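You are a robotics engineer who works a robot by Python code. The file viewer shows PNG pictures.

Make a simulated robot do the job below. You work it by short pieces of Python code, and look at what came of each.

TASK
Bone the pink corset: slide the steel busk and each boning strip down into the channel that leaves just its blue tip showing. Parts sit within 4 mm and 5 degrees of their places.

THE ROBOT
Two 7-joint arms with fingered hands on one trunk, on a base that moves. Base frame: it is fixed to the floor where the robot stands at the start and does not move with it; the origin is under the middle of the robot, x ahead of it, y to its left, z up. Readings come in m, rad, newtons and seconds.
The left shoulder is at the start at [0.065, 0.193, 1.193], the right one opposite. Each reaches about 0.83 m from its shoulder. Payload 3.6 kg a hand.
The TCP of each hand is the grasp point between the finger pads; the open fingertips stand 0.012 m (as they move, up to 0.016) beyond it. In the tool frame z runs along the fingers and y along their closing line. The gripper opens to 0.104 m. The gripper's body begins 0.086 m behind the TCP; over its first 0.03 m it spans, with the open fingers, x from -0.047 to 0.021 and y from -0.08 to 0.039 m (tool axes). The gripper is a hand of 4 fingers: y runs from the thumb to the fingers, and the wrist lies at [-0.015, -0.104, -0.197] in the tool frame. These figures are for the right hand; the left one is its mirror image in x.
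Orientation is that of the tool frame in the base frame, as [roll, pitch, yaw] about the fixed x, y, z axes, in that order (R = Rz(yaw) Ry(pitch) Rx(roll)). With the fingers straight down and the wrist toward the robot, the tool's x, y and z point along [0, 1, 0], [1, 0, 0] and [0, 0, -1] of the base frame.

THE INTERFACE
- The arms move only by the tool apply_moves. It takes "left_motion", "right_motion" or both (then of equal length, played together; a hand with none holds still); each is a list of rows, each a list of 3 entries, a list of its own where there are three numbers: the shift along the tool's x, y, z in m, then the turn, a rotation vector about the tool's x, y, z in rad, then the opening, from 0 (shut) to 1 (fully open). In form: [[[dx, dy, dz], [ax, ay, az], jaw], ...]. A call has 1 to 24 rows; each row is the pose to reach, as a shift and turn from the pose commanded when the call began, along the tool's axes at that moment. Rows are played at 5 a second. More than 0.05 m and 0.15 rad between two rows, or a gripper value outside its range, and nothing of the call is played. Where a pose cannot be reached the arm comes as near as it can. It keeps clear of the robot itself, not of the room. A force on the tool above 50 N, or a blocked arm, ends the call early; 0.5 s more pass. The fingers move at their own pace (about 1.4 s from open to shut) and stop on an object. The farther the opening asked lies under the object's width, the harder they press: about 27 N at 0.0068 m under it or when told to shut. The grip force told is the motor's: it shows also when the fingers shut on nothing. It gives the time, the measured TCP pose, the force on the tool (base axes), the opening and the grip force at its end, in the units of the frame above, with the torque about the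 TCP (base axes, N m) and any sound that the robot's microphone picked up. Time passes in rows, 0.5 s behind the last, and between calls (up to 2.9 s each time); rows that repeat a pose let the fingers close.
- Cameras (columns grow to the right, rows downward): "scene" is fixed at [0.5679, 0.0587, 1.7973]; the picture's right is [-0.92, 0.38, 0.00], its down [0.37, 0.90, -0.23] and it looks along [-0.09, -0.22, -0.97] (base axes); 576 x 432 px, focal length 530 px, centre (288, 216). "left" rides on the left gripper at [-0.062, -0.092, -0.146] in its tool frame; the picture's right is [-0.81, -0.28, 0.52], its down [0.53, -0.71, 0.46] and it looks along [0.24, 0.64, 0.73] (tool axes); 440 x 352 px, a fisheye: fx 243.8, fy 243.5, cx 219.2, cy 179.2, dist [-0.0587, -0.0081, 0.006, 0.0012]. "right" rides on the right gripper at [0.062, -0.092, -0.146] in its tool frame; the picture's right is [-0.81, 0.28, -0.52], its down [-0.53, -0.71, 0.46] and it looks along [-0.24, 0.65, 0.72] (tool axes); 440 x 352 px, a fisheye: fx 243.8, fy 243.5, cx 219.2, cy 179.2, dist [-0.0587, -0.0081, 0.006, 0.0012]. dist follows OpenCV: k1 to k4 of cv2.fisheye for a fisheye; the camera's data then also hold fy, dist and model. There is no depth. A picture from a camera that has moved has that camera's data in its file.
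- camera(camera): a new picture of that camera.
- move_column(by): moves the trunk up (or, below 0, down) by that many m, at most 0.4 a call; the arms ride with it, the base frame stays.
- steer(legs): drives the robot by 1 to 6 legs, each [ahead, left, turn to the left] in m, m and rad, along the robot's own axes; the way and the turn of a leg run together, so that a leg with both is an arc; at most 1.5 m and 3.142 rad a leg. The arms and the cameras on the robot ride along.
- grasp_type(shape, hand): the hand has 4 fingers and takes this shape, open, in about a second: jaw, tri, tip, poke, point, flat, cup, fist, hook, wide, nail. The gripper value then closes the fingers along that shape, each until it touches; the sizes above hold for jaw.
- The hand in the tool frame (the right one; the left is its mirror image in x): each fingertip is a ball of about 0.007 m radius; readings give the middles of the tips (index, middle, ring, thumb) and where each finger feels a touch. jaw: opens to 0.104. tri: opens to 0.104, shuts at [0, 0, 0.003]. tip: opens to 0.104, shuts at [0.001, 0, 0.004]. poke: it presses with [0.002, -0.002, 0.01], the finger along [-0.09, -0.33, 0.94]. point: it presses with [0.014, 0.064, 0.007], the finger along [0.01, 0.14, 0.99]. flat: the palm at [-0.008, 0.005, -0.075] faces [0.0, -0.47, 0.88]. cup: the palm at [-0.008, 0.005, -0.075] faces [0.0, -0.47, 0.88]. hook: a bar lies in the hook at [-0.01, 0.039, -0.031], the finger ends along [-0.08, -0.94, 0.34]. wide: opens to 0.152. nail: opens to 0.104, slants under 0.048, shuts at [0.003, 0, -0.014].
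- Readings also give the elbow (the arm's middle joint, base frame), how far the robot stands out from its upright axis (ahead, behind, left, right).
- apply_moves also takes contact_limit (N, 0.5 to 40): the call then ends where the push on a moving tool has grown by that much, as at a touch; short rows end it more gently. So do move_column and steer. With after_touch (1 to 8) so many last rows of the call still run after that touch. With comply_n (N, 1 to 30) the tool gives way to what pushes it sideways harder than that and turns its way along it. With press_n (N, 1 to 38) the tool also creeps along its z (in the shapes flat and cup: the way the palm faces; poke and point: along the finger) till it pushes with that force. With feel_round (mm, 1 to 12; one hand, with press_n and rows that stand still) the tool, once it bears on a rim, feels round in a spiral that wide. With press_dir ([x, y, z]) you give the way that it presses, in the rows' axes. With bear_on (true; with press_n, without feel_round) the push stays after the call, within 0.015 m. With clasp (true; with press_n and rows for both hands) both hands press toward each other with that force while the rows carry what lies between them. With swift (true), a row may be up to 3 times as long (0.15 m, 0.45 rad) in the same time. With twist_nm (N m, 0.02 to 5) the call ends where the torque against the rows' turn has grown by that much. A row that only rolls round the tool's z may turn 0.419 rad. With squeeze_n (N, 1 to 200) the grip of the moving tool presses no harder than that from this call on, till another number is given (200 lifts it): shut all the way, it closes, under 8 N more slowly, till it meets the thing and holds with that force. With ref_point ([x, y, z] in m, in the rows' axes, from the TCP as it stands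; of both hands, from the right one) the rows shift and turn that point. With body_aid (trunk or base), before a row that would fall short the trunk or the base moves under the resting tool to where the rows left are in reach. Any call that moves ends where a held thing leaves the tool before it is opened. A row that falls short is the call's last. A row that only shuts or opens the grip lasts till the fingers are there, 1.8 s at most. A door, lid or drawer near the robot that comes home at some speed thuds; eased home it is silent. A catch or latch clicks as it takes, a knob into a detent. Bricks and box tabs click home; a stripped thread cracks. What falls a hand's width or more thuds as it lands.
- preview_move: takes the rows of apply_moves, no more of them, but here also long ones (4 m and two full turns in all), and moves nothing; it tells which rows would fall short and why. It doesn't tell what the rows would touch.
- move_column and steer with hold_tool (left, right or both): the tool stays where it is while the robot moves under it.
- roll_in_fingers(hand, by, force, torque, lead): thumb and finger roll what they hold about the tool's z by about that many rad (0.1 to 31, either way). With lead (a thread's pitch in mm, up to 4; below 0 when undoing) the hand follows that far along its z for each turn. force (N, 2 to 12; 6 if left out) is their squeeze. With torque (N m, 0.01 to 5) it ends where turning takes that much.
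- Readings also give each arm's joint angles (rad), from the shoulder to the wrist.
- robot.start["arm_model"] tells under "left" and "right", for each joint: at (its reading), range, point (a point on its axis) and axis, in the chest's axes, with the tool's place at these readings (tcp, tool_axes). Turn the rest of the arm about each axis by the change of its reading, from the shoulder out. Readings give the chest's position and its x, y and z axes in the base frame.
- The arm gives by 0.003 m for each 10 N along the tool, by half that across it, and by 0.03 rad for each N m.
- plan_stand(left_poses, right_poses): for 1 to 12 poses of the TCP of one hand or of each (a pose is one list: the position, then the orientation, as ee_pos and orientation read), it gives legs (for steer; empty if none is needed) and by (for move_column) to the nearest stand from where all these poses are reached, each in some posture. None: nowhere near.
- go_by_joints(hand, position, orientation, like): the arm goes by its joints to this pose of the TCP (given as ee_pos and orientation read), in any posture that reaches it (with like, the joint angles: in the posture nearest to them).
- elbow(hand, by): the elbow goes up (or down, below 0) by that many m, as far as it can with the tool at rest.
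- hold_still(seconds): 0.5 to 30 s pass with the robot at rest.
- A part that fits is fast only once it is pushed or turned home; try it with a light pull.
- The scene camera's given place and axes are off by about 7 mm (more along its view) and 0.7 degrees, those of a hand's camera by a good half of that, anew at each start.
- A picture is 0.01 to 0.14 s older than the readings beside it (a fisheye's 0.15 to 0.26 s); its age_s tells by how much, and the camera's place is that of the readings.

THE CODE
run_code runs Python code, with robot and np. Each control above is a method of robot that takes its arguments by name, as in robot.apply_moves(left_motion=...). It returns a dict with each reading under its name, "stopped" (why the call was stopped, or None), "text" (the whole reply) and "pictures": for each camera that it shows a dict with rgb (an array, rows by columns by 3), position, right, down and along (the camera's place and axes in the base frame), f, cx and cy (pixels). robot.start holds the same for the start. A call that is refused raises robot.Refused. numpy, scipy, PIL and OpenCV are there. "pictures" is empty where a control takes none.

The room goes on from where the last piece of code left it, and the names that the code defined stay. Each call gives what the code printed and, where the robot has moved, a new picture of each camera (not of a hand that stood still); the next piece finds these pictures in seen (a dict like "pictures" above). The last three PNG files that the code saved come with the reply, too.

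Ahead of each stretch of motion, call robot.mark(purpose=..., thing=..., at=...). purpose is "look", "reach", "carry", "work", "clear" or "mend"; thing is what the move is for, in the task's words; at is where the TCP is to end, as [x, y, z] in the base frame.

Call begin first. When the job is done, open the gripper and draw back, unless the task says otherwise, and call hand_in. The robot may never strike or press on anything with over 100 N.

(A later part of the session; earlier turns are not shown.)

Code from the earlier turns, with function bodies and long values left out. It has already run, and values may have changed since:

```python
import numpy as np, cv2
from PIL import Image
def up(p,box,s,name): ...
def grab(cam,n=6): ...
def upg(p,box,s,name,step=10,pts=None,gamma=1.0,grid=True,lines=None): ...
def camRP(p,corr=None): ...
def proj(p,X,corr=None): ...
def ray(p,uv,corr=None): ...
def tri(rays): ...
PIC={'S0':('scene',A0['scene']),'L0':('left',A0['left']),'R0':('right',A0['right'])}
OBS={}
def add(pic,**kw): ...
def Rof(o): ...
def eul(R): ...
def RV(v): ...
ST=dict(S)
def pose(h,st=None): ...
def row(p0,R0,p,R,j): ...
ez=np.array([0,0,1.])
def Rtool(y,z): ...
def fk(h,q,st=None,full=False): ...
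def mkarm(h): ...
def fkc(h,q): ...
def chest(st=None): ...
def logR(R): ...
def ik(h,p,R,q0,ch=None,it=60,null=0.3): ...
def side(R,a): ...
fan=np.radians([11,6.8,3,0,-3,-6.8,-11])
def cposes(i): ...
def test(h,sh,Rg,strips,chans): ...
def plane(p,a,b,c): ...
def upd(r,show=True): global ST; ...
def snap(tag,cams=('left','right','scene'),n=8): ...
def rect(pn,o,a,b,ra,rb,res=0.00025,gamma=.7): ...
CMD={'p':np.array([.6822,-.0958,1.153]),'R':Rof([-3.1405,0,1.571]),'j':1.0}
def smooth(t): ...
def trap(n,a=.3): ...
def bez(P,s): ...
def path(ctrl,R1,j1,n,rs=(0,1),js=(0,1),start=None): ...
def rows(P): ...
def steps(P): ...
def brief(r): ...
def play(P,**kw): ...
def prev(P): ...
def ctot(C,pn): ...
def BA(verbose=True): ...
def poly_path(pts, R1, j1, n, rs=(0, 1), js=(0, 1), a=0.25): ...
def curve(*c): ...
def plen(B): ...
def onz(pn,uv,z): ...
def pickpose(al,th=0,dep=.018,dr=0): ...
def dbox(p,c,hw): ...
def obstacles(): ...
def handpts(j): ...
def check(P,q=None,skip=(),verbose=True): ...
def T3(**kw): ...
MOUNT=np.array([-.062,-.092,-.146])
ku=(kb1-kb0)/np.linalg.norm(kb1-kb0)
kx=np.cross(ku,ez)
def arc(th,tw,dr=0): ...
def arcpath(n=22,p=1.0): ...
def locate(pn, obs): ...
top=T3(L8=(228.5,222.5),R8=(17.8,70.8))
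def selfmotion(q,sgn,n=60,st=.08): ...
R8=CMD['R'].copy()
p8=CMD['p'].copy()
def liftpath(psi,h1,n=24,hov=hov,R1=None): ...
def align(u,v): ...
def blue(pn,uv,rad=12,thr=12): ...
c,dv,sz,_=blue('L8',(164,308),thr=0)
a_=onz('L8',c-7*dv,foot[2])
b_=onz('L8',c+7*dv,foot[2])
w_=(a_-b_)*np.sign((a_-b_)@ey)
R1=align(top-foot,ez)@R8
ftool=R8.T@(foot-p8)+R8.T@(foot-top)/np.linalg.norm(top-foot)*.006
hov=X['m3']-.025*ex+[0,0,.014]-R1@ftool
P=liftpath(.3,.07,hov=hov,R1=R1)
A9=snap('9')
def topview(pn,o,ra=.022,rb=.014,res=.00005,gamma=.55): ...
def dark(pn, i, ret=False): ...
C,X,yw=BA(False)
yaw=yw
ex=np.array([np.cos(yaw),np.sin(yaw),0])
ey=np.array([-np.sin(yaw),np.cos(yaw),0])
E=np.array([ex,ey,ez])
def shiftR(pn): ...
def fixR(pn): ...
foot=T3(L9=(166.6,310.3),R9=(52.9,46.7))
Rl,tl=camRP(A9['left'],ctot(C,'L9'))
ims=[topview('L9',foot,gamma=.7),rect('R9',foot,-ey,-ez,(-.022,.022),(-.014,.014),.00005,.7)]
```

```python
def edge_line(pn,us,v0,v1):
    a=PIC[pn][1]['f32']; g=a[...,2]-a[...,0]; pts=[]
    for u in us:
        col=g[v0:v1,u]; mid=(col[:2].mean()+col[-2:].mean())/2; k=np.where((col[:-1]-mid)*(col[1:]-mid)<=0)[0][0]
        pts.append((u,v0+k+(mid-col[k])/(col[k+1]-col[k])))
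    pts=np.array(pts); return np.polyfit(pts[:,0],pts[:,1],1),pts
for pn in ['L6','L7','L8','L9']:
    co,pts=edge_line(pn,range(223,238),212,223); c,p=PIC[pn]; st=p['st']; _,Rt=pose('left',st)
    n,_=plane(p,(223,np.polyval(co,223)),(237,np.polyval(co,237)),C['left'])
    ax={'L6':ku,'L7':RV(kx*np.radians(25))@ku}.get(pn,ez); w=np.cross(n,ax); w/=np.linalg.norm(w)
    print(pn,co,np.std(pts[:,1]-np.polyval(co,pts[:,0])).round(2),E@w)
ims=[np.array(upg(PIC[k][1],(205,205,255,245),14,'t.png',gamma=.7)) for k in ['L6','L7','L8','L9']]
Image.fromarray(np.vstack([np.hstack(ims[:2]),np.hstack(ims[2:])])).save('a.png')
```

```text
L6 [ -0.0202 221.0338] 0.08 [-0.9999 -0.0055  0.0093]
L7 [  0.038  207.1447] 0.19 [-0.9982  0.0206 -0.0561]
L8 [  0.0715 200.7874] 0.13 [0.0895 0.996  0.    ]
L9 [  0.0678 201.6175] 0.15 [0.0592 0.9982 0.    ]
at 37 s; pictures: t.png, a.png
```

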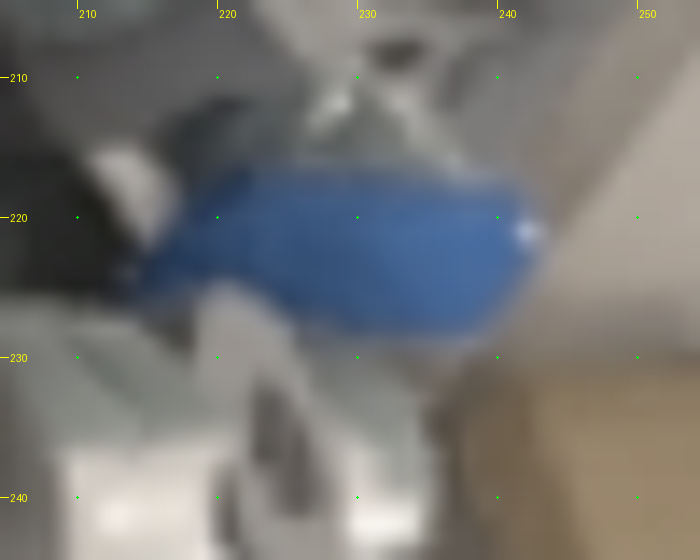

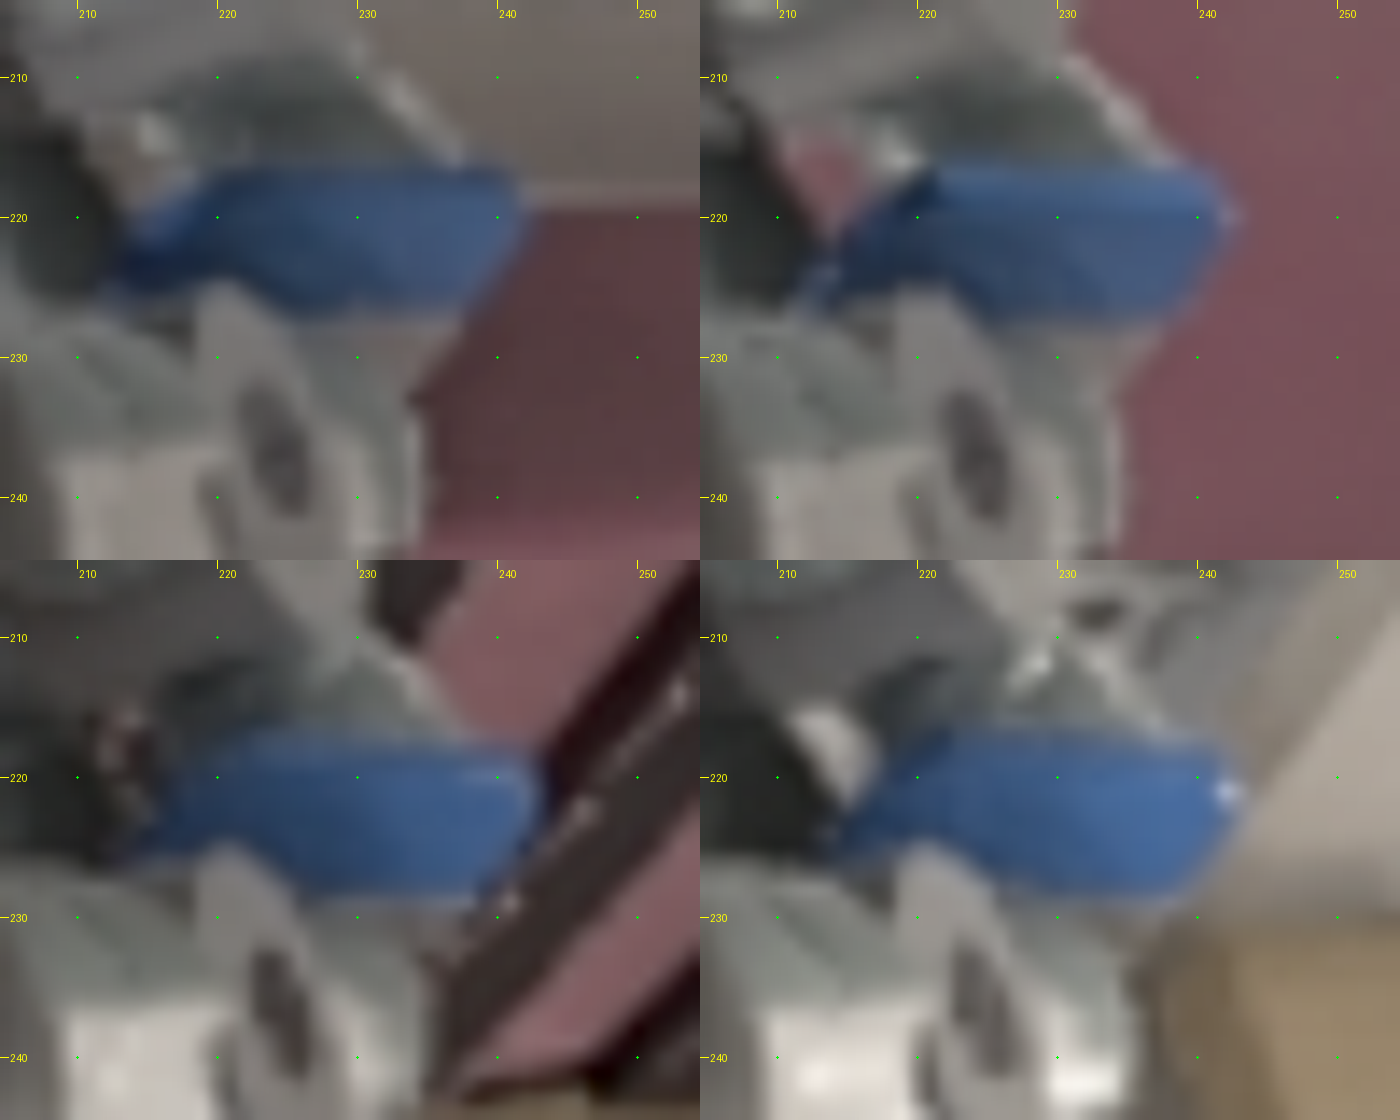

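```python
Rz=RV([0,0,np.radians(4)]); R1=Rz@CMD['R']
d=E.T@np.array([.0264,.0022,-.010]); p1=foot+d+Rz@(CMD['p']-foot)
P=path([p1+[0,0,.008],p1],R1,0,7)
robot.mark(purpose='carry',thing='steel busk',at=p1.tolist())
r=play(P)
A10=snap('10',('left','right'),n=12)
upg(A10['left'],(100,270,250,345),10,'a.png',gamma=.6,pts=proj(A10['left'],np.array([X[f'm{i}'] for i in range(7)]),C['left']))
upg(A10['right'],(40,25,90,75),20,'b.png',gamma=.7)
```

```text
t 39.2 stopped None | ee [ 0.7132 -0.1183  1.2419] err [-0.0032 -0.0004 -0.0011] rot err [ 0.05  0.06 -0.19]
  F [0.1, 0.2, -0.8] M [-0.01, 0.0, 0.03] w 0.0002 grip 7.7 tips [[-0.0089, 0.0056, 0.004], [0.0084, 0.005, 0.0035], [0.0246, -0.0042, -0.0664], [-0.0009, -0.0074, 0.0026]] q [2.519, 0.88, -1.834, 1.587, 2.14, -0.576, 0.901]
  > left_touch: [[-0.0075, -0.0001, 0.0039], [0.0088, 0.0001, 0.0032], -, [-0.0012, -0.0013, 0.0026]]
  > left joints allow a turn about the tool's z of: [1.745, -1.745]
at 39 s; pictures: scene, left, a.png, b.png
```

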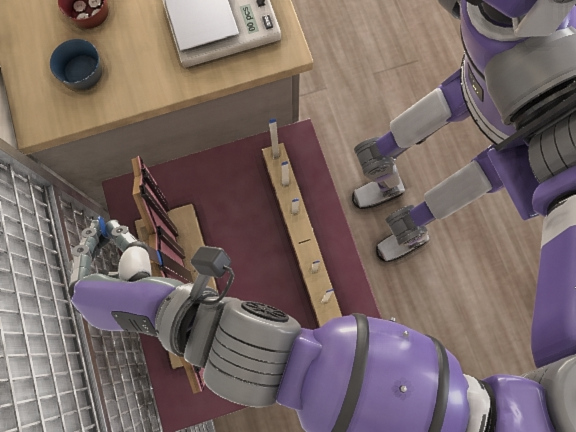

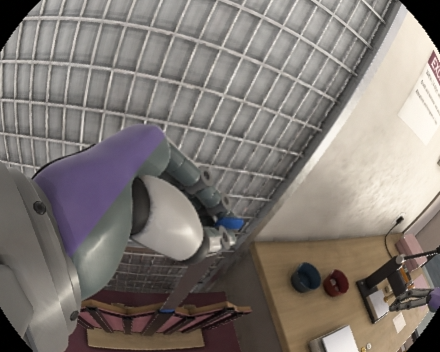

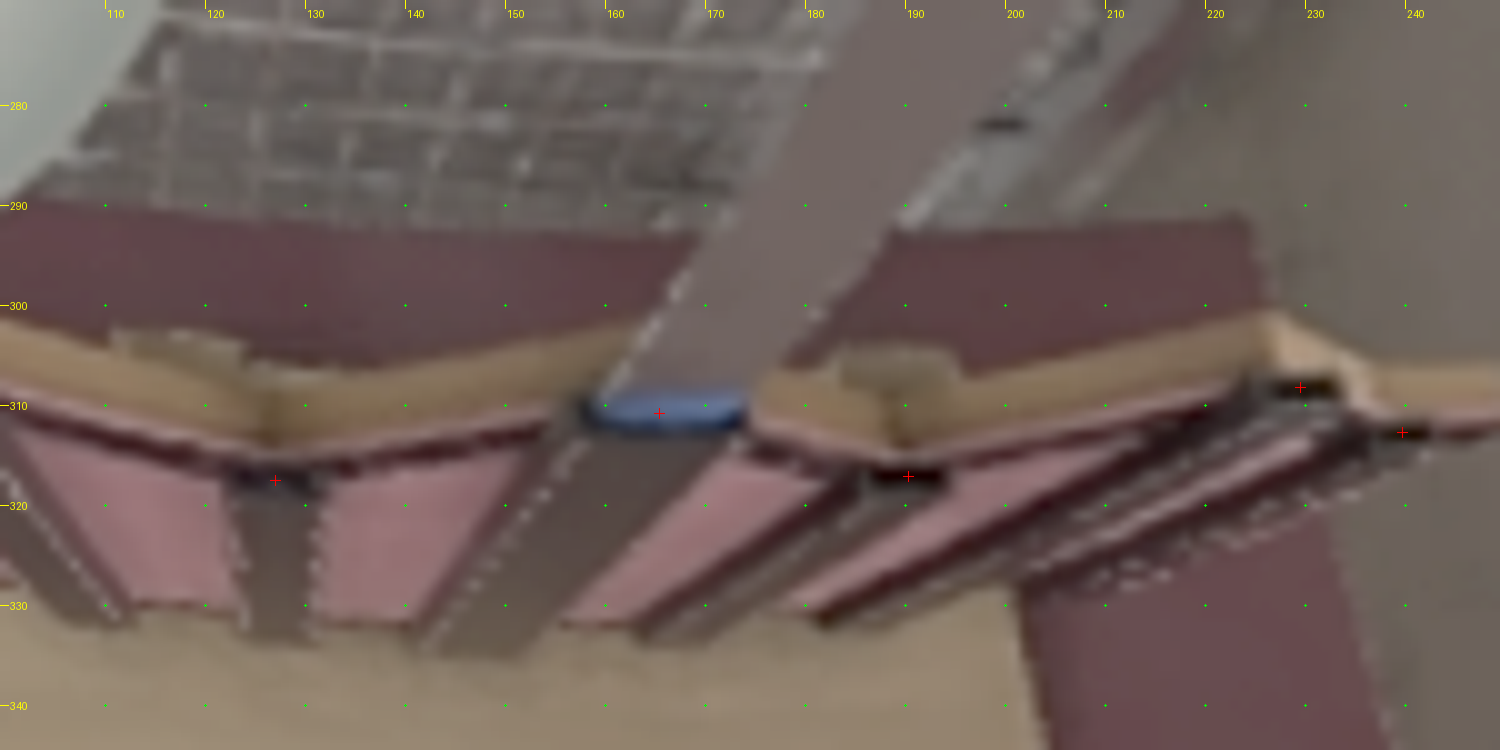

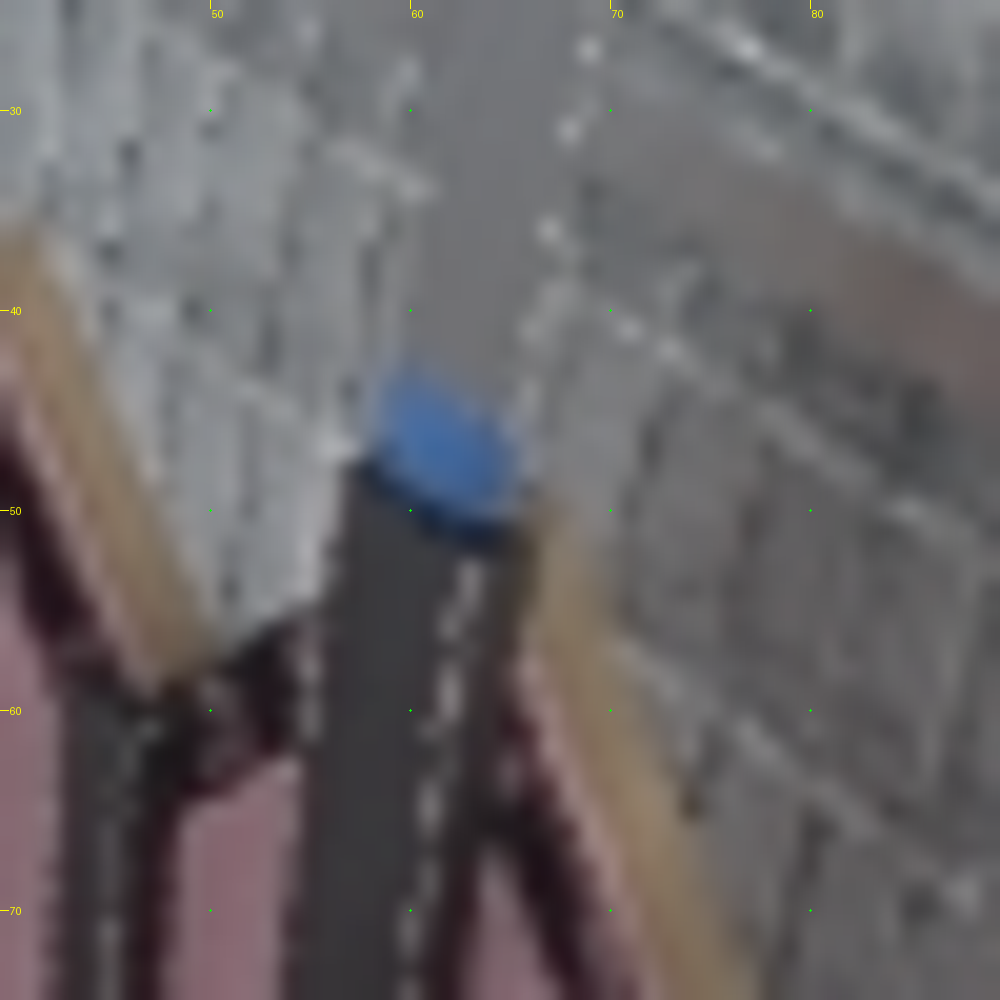

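```python
locate('L10',dict(m2=(127,317.6),m4=(190.2,317.2),m5=(229.7,308.2),m6=(239.7,312.7),e2=(127.3,334),e3=(147,335.3),e4=(167,333.8),TFR=(224,290.8)))
print(fixR('R10'))
bl=blue('L10',(166,310),thr=0); br=blue('R10',(62,47),rad=7,thr=30); print(bl,br)
foot=T3(L10=bl[0],R10=br[0]); print('foot blue centre rel mouth',E@(foot-X['m3']),proj(A10['left'],foot,ctot(C,'L10')),proj(A10['right'],foot,ctot(C,'R10')))
co,pts=edge_line('L10',range(223,238),212,223); n,_=plane(A10['left'],(223,np.polyval(co,223)),(237,np.polyval(co,237)),C['left']); w=np.cross(n,ez); print(E@w/np.linalg.norm(w))
ims=[topview('L10',X['m3']),topview('L9',X['m3']),topview('L10',X['m5']),topview('L9',X['m5'])]
Image.fromarray(np.vstack([np.hstack(ims[:2]),np.hstack(ims[2:])])).save('a.png')
```

```text
L10 [-0.0001 -0.0001  0.0002 -0.0012  0.0008  0.0007] 1.3377454410946257
[-0.2999 -0.0424]
(array([166.8753, 310.5757]), array([-0.9997,  0.0235]), array([ 3.5994, 12.9241]), np.float32(1673.6667)) (array([61.5915, 46.8778]), array([-0.7297, -0.6838]), array([4.1059, 6.1632]), np.float32(1209.5833))
foot blue centre rel mouth [-0.0016 -0.0006  0.0073] [[166.9052 310.5091]] [[61.5373 46.9029]]
[-0.0236  0.9997  0.    ]
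at 39 s; pictures: a.png
```

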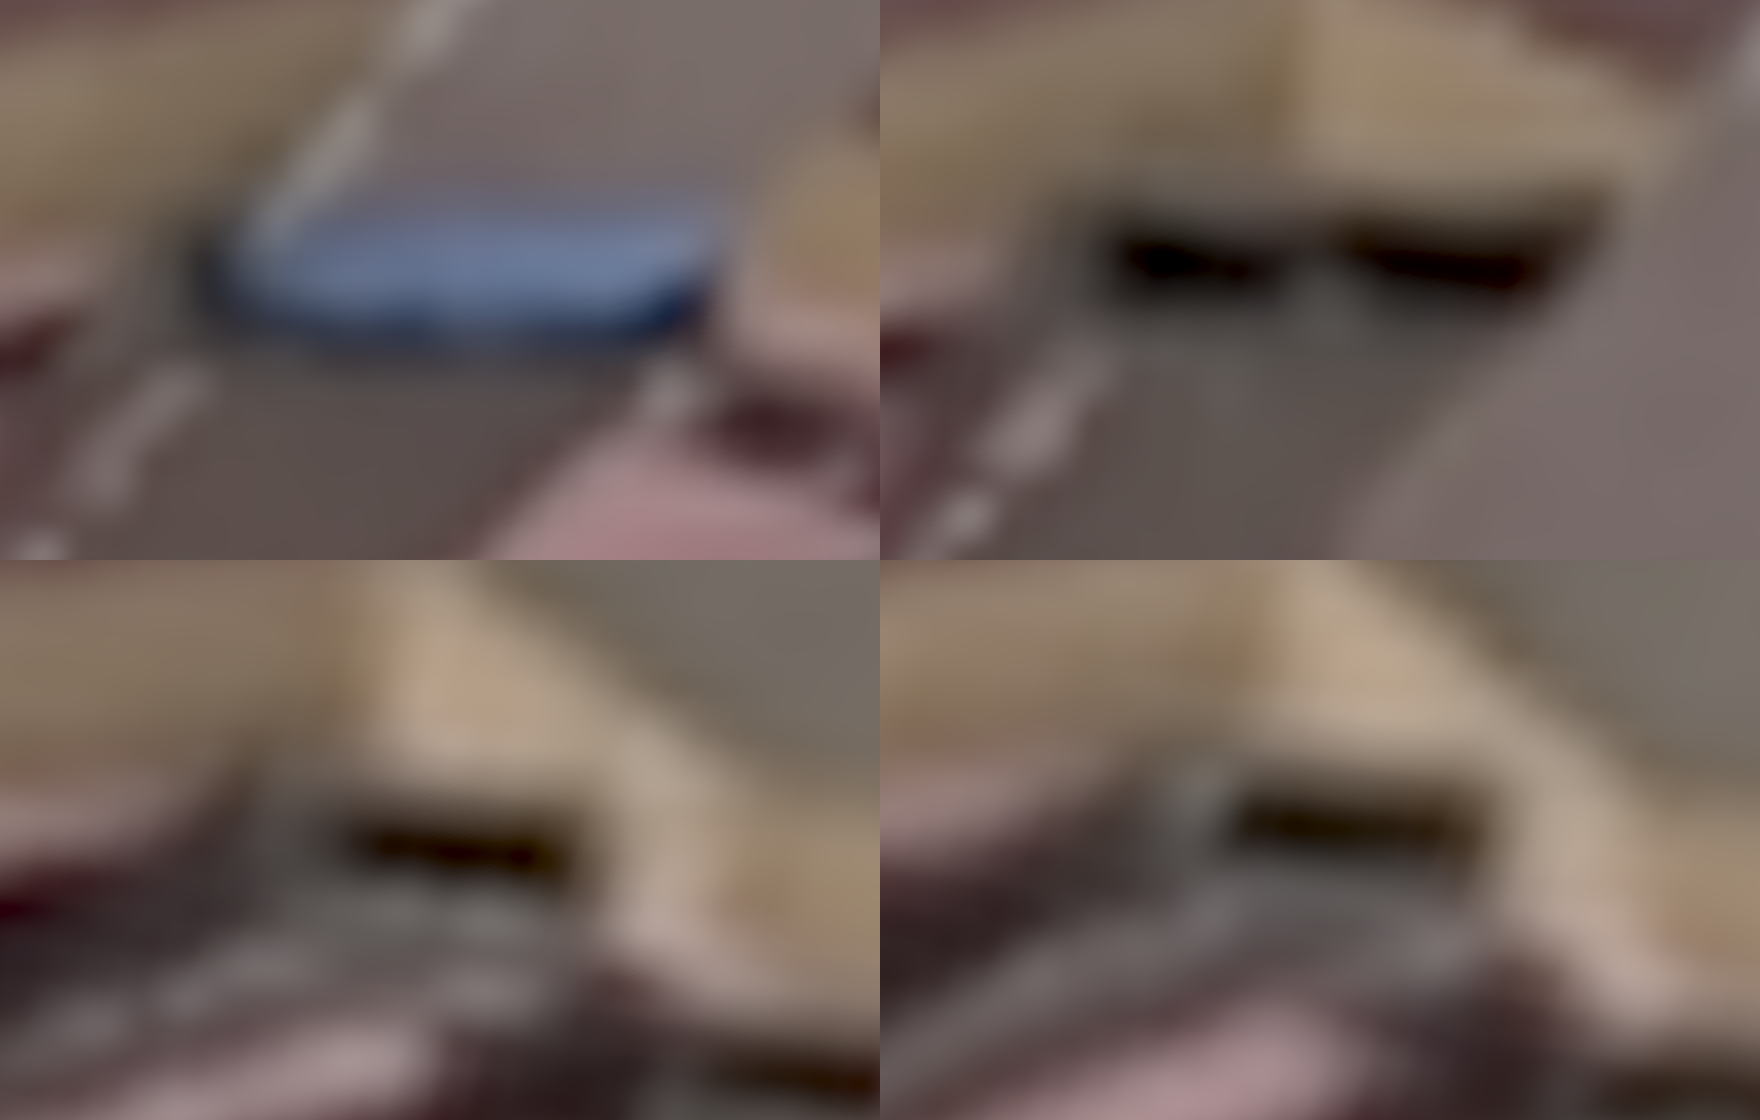

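```python
p0=CMD['p'].copy(); R1=CMD['R']; d=E.T@np.array([.0005,.0004,0])
P=[(p0+d,R1,0)]+[(p0+d-ez*z,R1,0) for z in [.001,.0025,.004,.006,.008,.011,.014]]
robot.mark(purpose='work',thing='steel busk',at=P[-1][0].tolist())
r=play(P,contact_limit=2.5)
A11=snap('11',('left','right'),n=8)
upg(A11['left'],(100,270,250,345),10,'a.png',gamma=.6)
upg(A11['right'],(40,25,90,75),14,'b.png',gamma=.7)
```

```text
t 41.1 stopped None | ee [ 0.7152 -0.1174  1.2297] err [-0.0018  0.0001  0.0007] rot err [-0.01  0.07 -0.02]
  F [0.2, 0.2, 0.9] M [-0.02, -0.01, 0.01] w 0.0002 grip 8.0 tips [[-0.0089, 0.0056, 0.004], [0.0084, 0.005, 0.0035], [0.0246, -0.0042, -0.0664], [-0.0009, -0.0074, 0.0026]] q [2.492, 0.888, -1.836, 1.602, 2.126, -0.555, 0.897]
  > left_touch: [[-0.0085, -0.0004, 0.0028], [0.0097, -0.0004, 0.0029], -, [-0.0013, -0.0017, 0.0029]]
  > left joints allow a turn about the tool's z of: [1.745, -1.745]
at 41 s; pictures: scene, left, a.png, b.png
```

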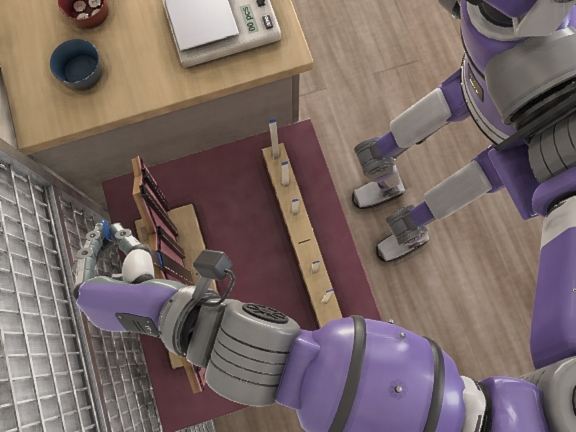

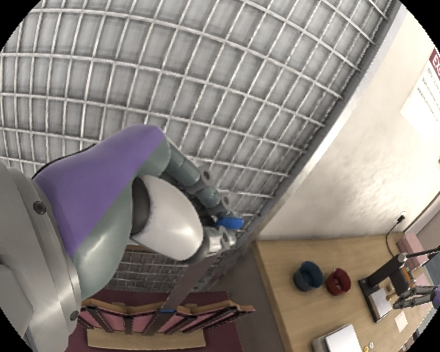

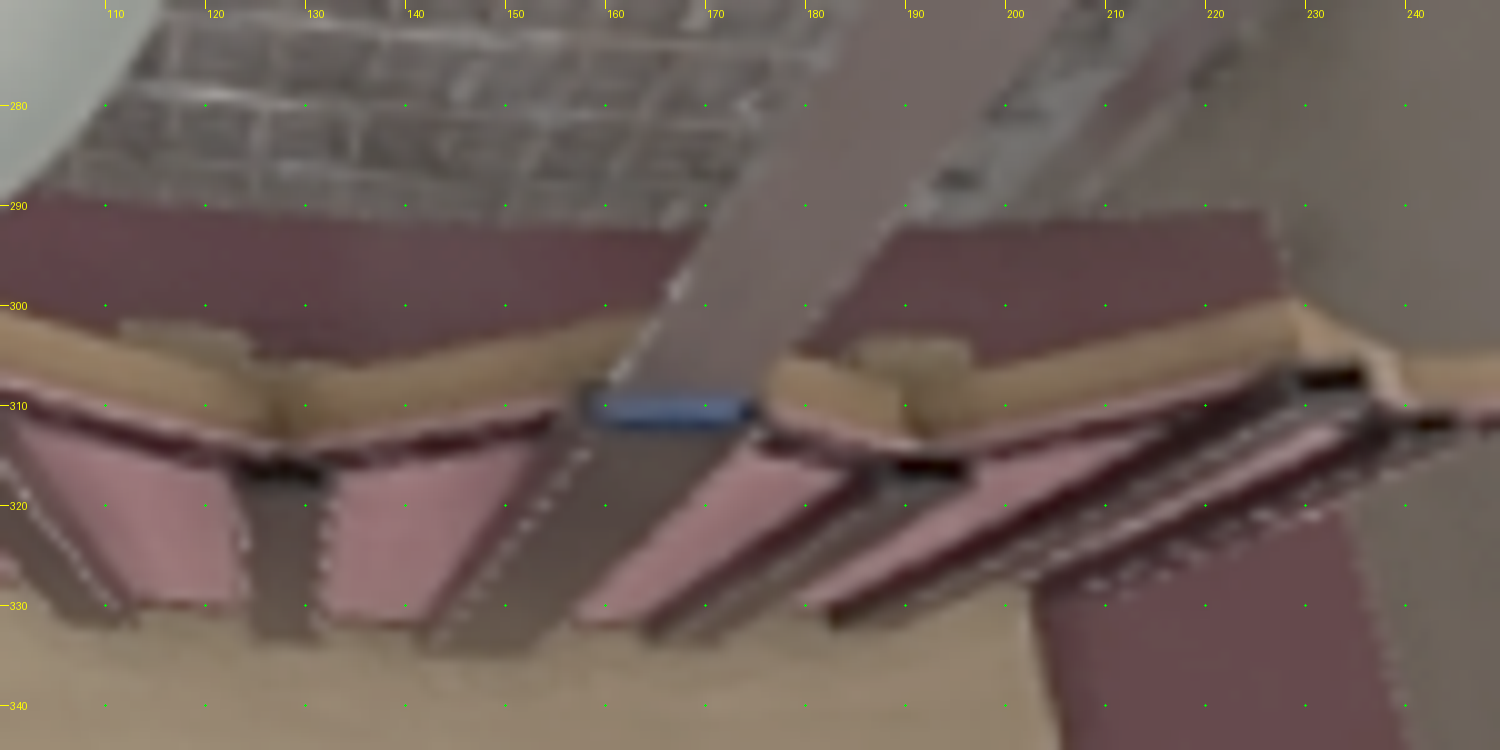

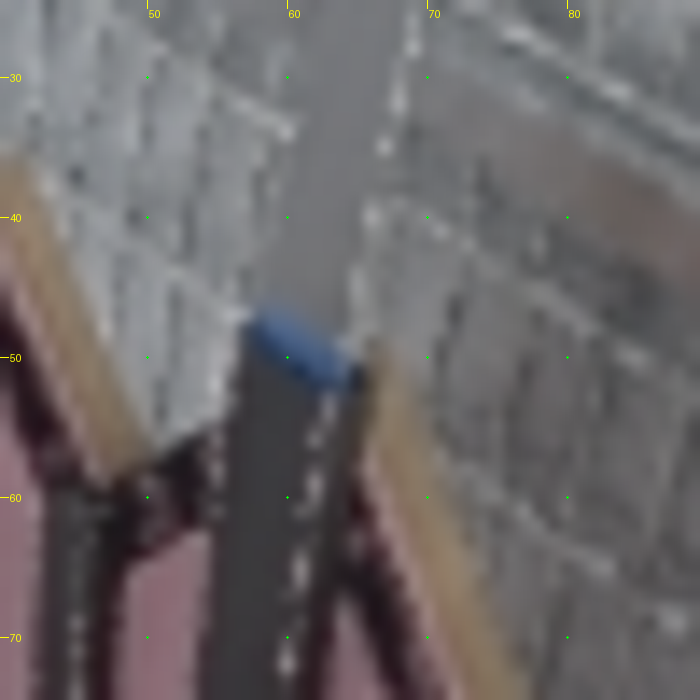

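```python
print(fixR('R11'))
print(blue('L10',(229,222),rad=16,thr=10)[0],blue('L11',(229,222),rad=16,thr=10)[0])
ims=[rect(k,X['m3']-.0009*ex,-ey,-ez,(-.025,.025),(-.03,.015),.0001,.7) for k in ['R10','R11']]
Image.fromarray(np.hstack(ims)).save('a.png')
for im in ims:
    g=im[:,200:300].astype(float).mean(1); b=g[:,2]-g[:,0]; idx=np.where(b>(b.max()+b[:30].mean())/2)[0]; print('blue from',30-idx[0]*.1,'to',30-idx[-1]*.1)
print(fk('left',PIC['L10'][1]['st']['left_joint angles'],PIC['L10'][1]['st'])[0],fk('left',ST['left_joint angles'])[0],A10['left']['position'],A11['left']['position'])
```

```text
[-0.3638 -0.0862]
[231.7274 222.5709] [231.7415 222.5197]
blue from 12.099999999999998 to -0.9000000000000021
blue from 4.0 to -5.0
[ 0.7144 -0.1185  1.2434] [ 0.7151 -0.1183  1.2287] [ 0.6199 -0.0302  1.3729] [ 0.6208 -0.0295  1.3591]
at 41 s; pictures: a.png
```

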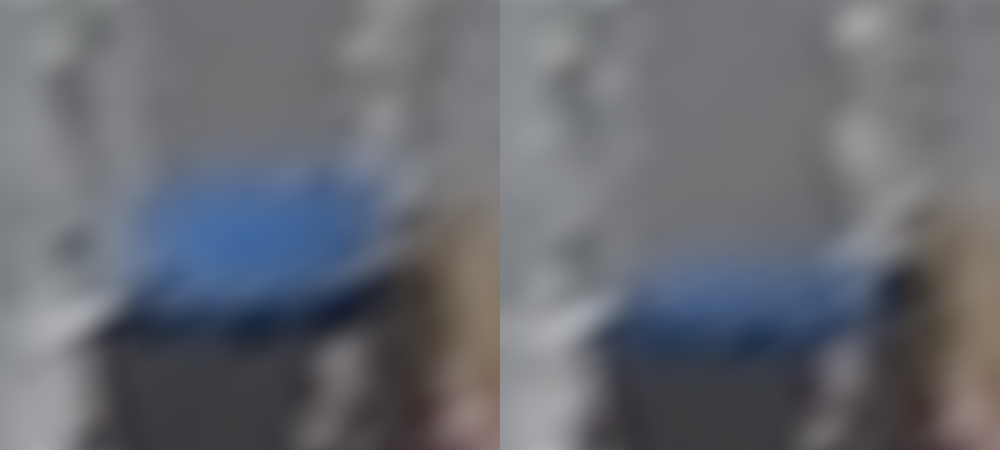

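```python
p0=CMD['p'].copy(); pe=p0.copy(); pe[2]=1.033
P=path([pe],CMD['R'],0,16); check(P)
robot.mark(purpose='work',thing='steel busk',at=pe.tolist())
r=play(P,contact_limit=6)
A12=snap('12',('left','right'),n=6)
upg(A12['left'],(150,180,300,310),8,'a.png',gamma=.7)
upg(A12['right'],(30,10,100,80),12,'b.png',gamma=.7)
```

```text
margin 0.6 err 0.0 q [ 1.64  0.91 -1.25  1.66  1.59 -0.48  0.9 ] [('corset', (0.007, 15, 9)), ('fence', (0.095, 15, 5)), ('s1', (0.123, 15, 29)), ('s0', (0.137, 15, 29)), ('s2', (0.211, 15, 29))]
t 48.3 stopped stopped in row 12 (left hand): the force on the tool changed by as much as was asked; the commanded pose now lies on the row's line, as far along as the tool got | ee [ 0.7147 -0.1182  1.0736] err [-0.0023 -0.0007  0.0406] rot err [ 0.23  0.28 -0.29]
  F [0.3, -2.3, -1.7] M [-0.02, 0.0, 0.0] w 0.0002 grip 8.3 tips [[-0.0089, 0.0056, 0.004], [0.0078, 0.0058, 0.0035], [0.0246, -0.0042, -0.0664], [0.0, -0.0065, 0.004]] q [2.203, 0.927, -1.904, 1.693, 2.021, -0.26, 0.785]
  > left_touch: [[-0.0095, 0.0003, 0.0031], [0.0088, -0.0003, 0.0035], -, [0.0009, -0.0025, 0.0033]]
  > left joints allow a turn about the tool's z of: [1.745, -2.269]
  > stopped in row 12 (left hand): the force on the tool changed by as much as was asked; the commanded pose now lies on the row's line, as far along as the tool got
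at 48 s; pictures: scene, left, a.png, b.png
```

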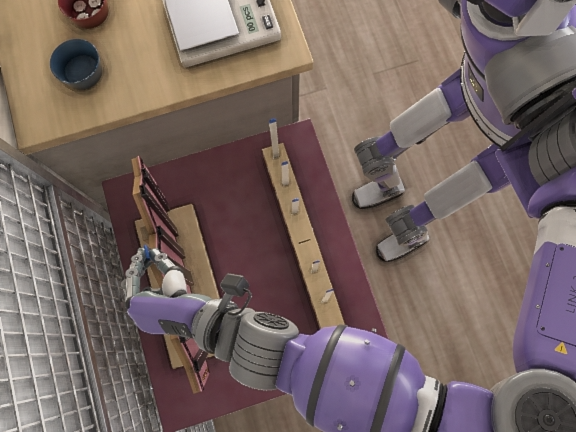

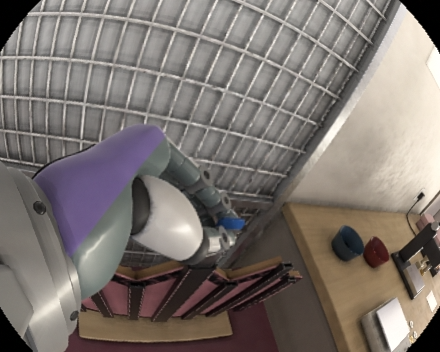

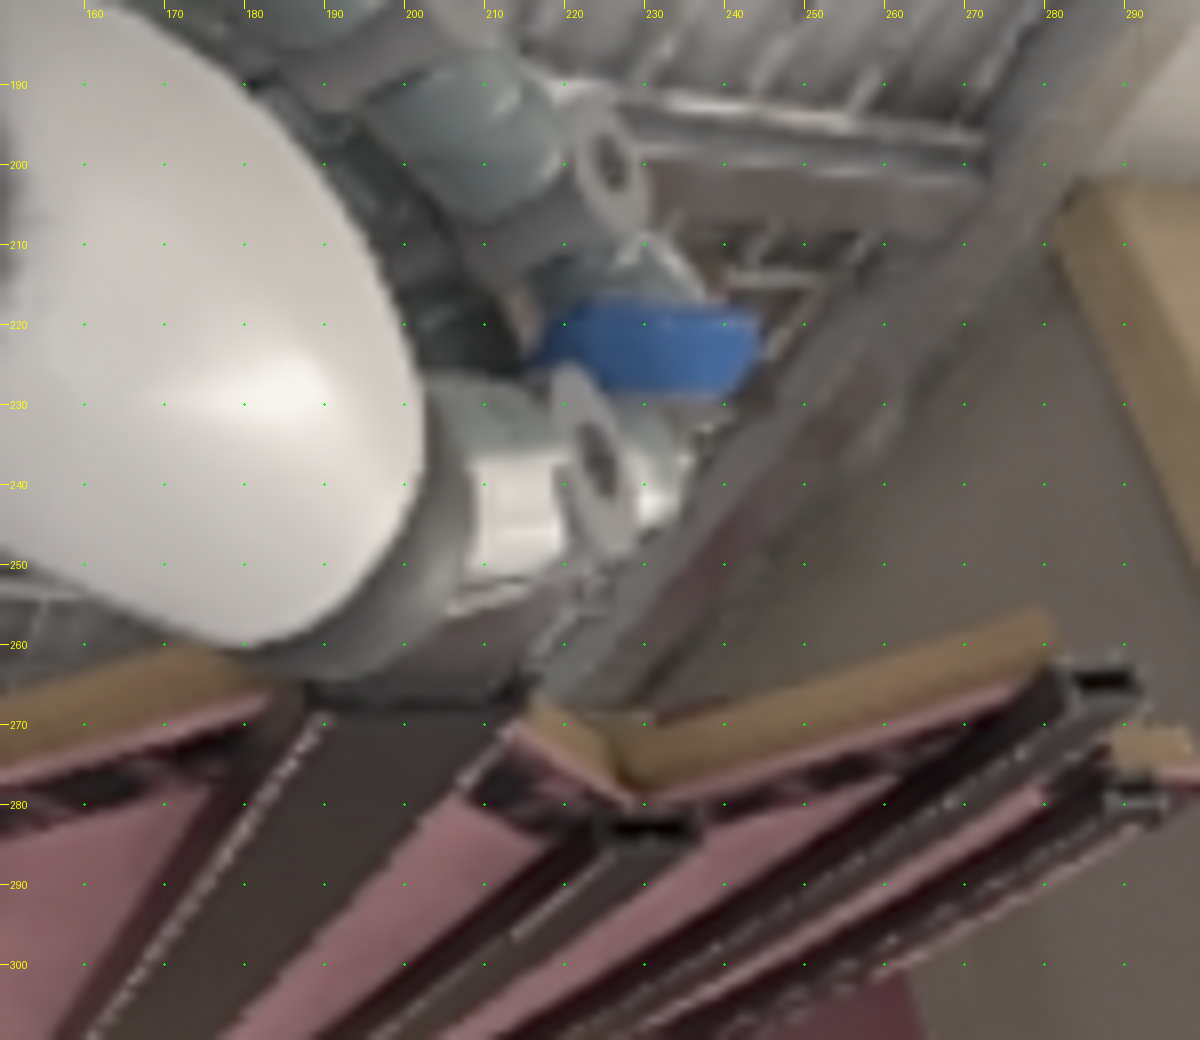

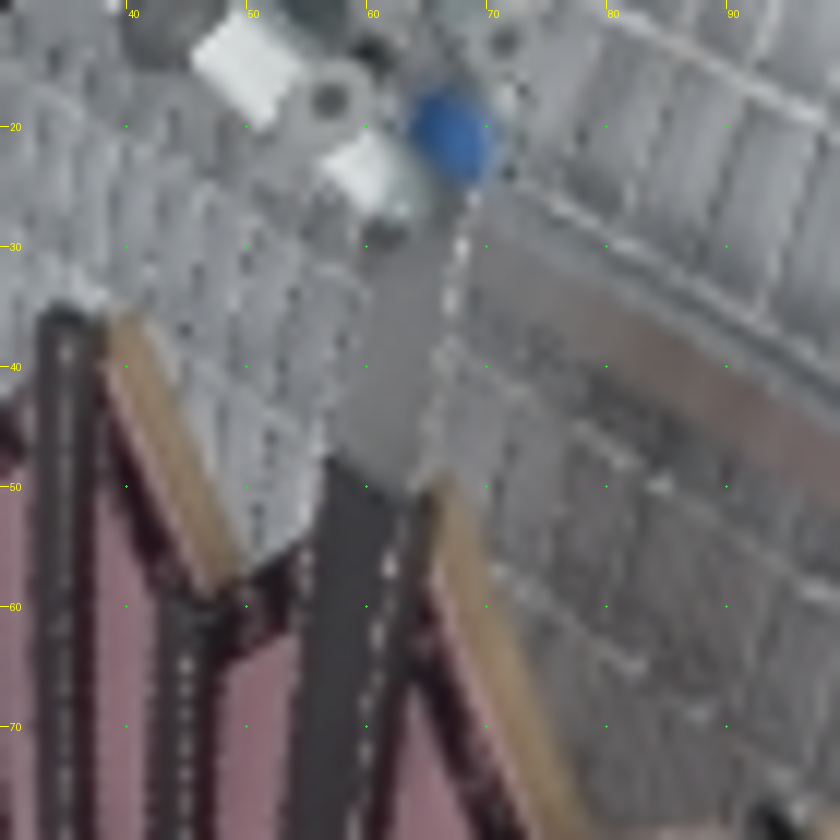

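```python
def est(pn=None):
    a=np.array(ST['left_ee_pos']); b=fk('left',ST['left_joint angles'])[0]; L=[a,b]
    if pn: L.append(camRP(PIC[pn][1])[1]-pose('left')[1]@MOUNT)
    return np.array(L)
e=est('L12'); print(e)
CMD['p']=np.array([CMD['p'][0],CMD['p'][1],e[:,2].mean()])
p1=CMD['p']-.0015*ey; pe=p1.copy(); pe[2]=1.034
P=[(p1-[0,0,.001],CMD['R'],0)]+path([pe],CMD['R'],0,8,start=dict(p=p1-[0,0,.001],R=CMD['R'],j=0))
robot.mark(purpose='work',thing='steel busk',at=pe.tolist())
r=play(P,contact_limit=6)
A13=snap('13',('left','right'),n=6)
upg(A13['left'],(150,180,300,310),8,'a.png',gamma=.7)
upg(A13['right'],(30,10,100,80),12,'b.png',gamma=.7)
```

```text
[[ 0.7147 -0.1182  1.0736]
 [ 0.7139 -0.1179  1.0758]
 [ 0.7141 -0.1184  1.076 ]]
t 50.7 stopped None | ee [ 0.7137 -0.1192  1.0352] err [-0.0032 -0.0002  0.0012] rot err [-0.06  0.22 -0.2 ]
  F [-2.7, -2.1, 3.3] M [0.01, 0.02, -0.01] w 0.0002 grip 8.1 tips [[-0.0089, 0.0056, 0.004], [0.0079, 0.0052, 0.003], [0.0246, -0.0042, -0.0664], [-0.0003, -0.0078, 0.0036]] q [2.082, 0.922, -1.862, 1.67, 2.012, -0.211, 0.719]
  > left_touch: [[-0.0082, 0.0006, 0.0033], [0.0091, 0.0001, 0.003], -, [-0.0005, -0.0023, 0.0035]]
  > left joints allow a turn about the tool's z of: [1.745, -2.269]
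at 51 s; pictures: scene, left, a.png, b.png
```

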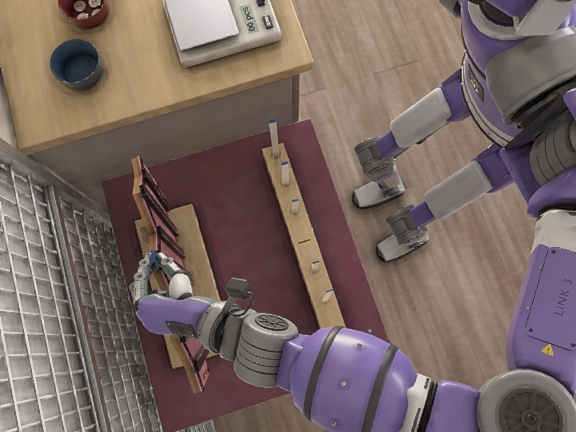

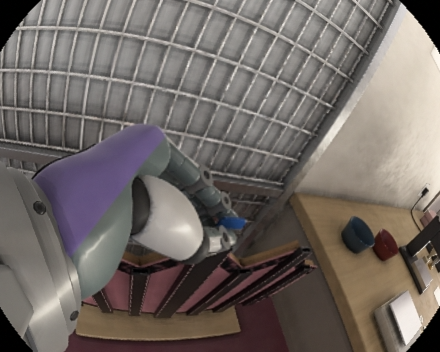

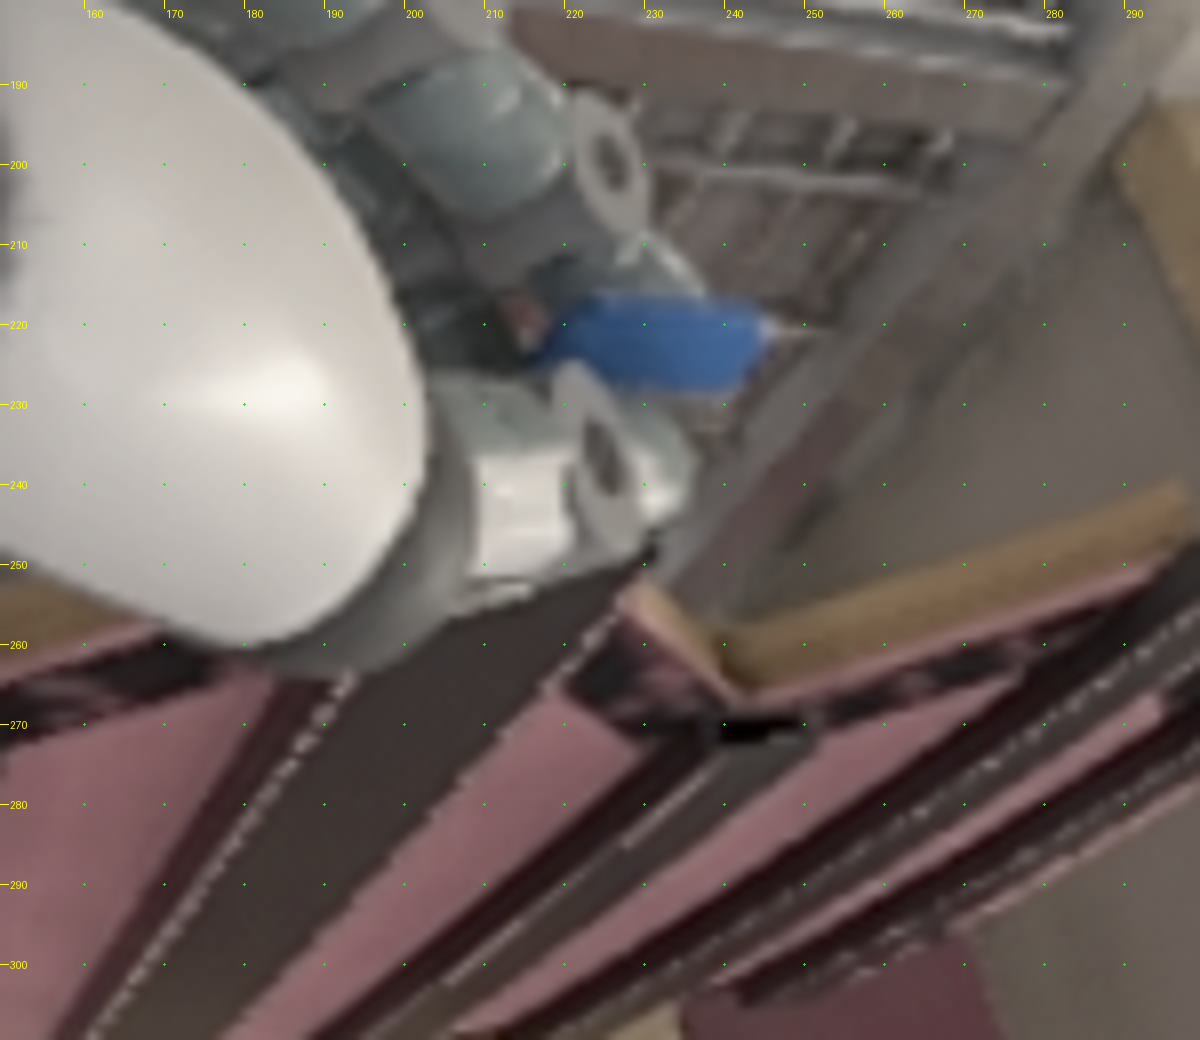

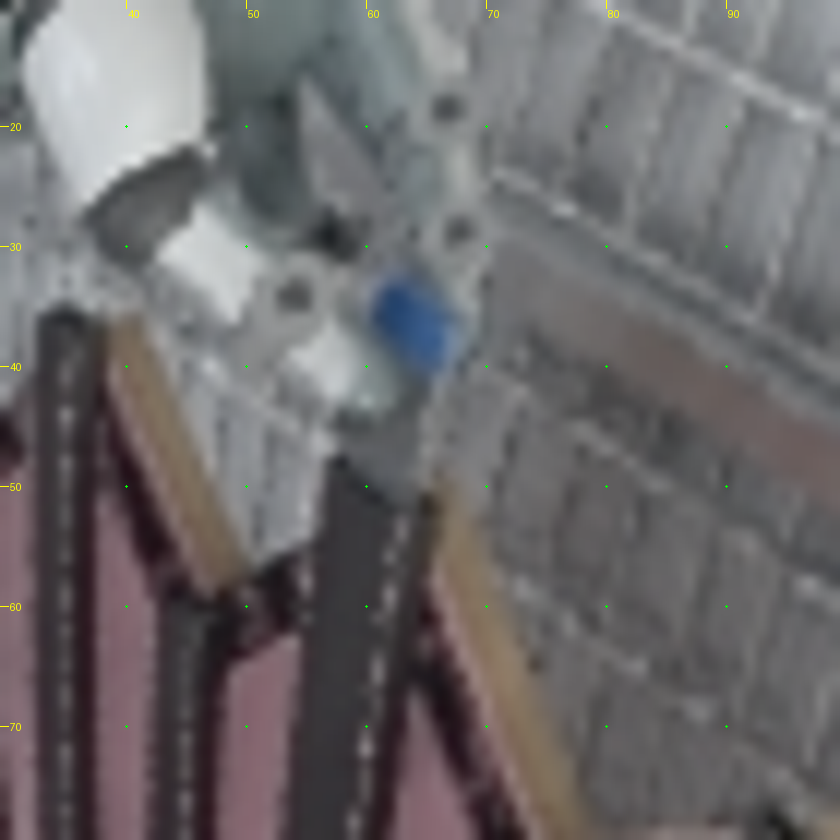

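```python
p0=CMD['p'].copy(); R1=CMD['R']
P=[(p0,R1,.18),(p0+[0,0,.004],R1,.2),(p0+[0,0,.011],R1,.2),(p0+[0,0,.016],R1,.2)]
robot.mark(purpose='clear',thing='steel busk',at=P[-1][0].tolist())
r=play(P)
A14=snap('14',n=6)
upg(A14['left'],(150,180,300,310),8,'a.png',gamma=.7)
upg(A14['right'],(30,10,100,80),12,'b.png',gamma=.7)
```

```text
t 53.9 stopped None | ee [ 0.7162 -0.1189  1.0497] err [-0.0007  0.0001 -0.0003] rot err [ 0.05  0.13 -0.23]
  F [-0.1, 0.0, 0.2] M [0.0, 0.01, 0.0] w 0.0211 grip 0.0 tips [[-0.0093, 0.0172, 0.004], [0.0097, 0.0181, 0.0044], [0.0251, -0.0069, -0.0553], [-0.0001, -0.0178, 0.0034]] q [2.122, 0.922, -1.873, 1.676, 2.002, -0.23, 0.757]
  > left joints allow a turn about the tool's z of: [1.745, -2.269]
at 54 s; pictures: scene, left, a.png, b.png
```

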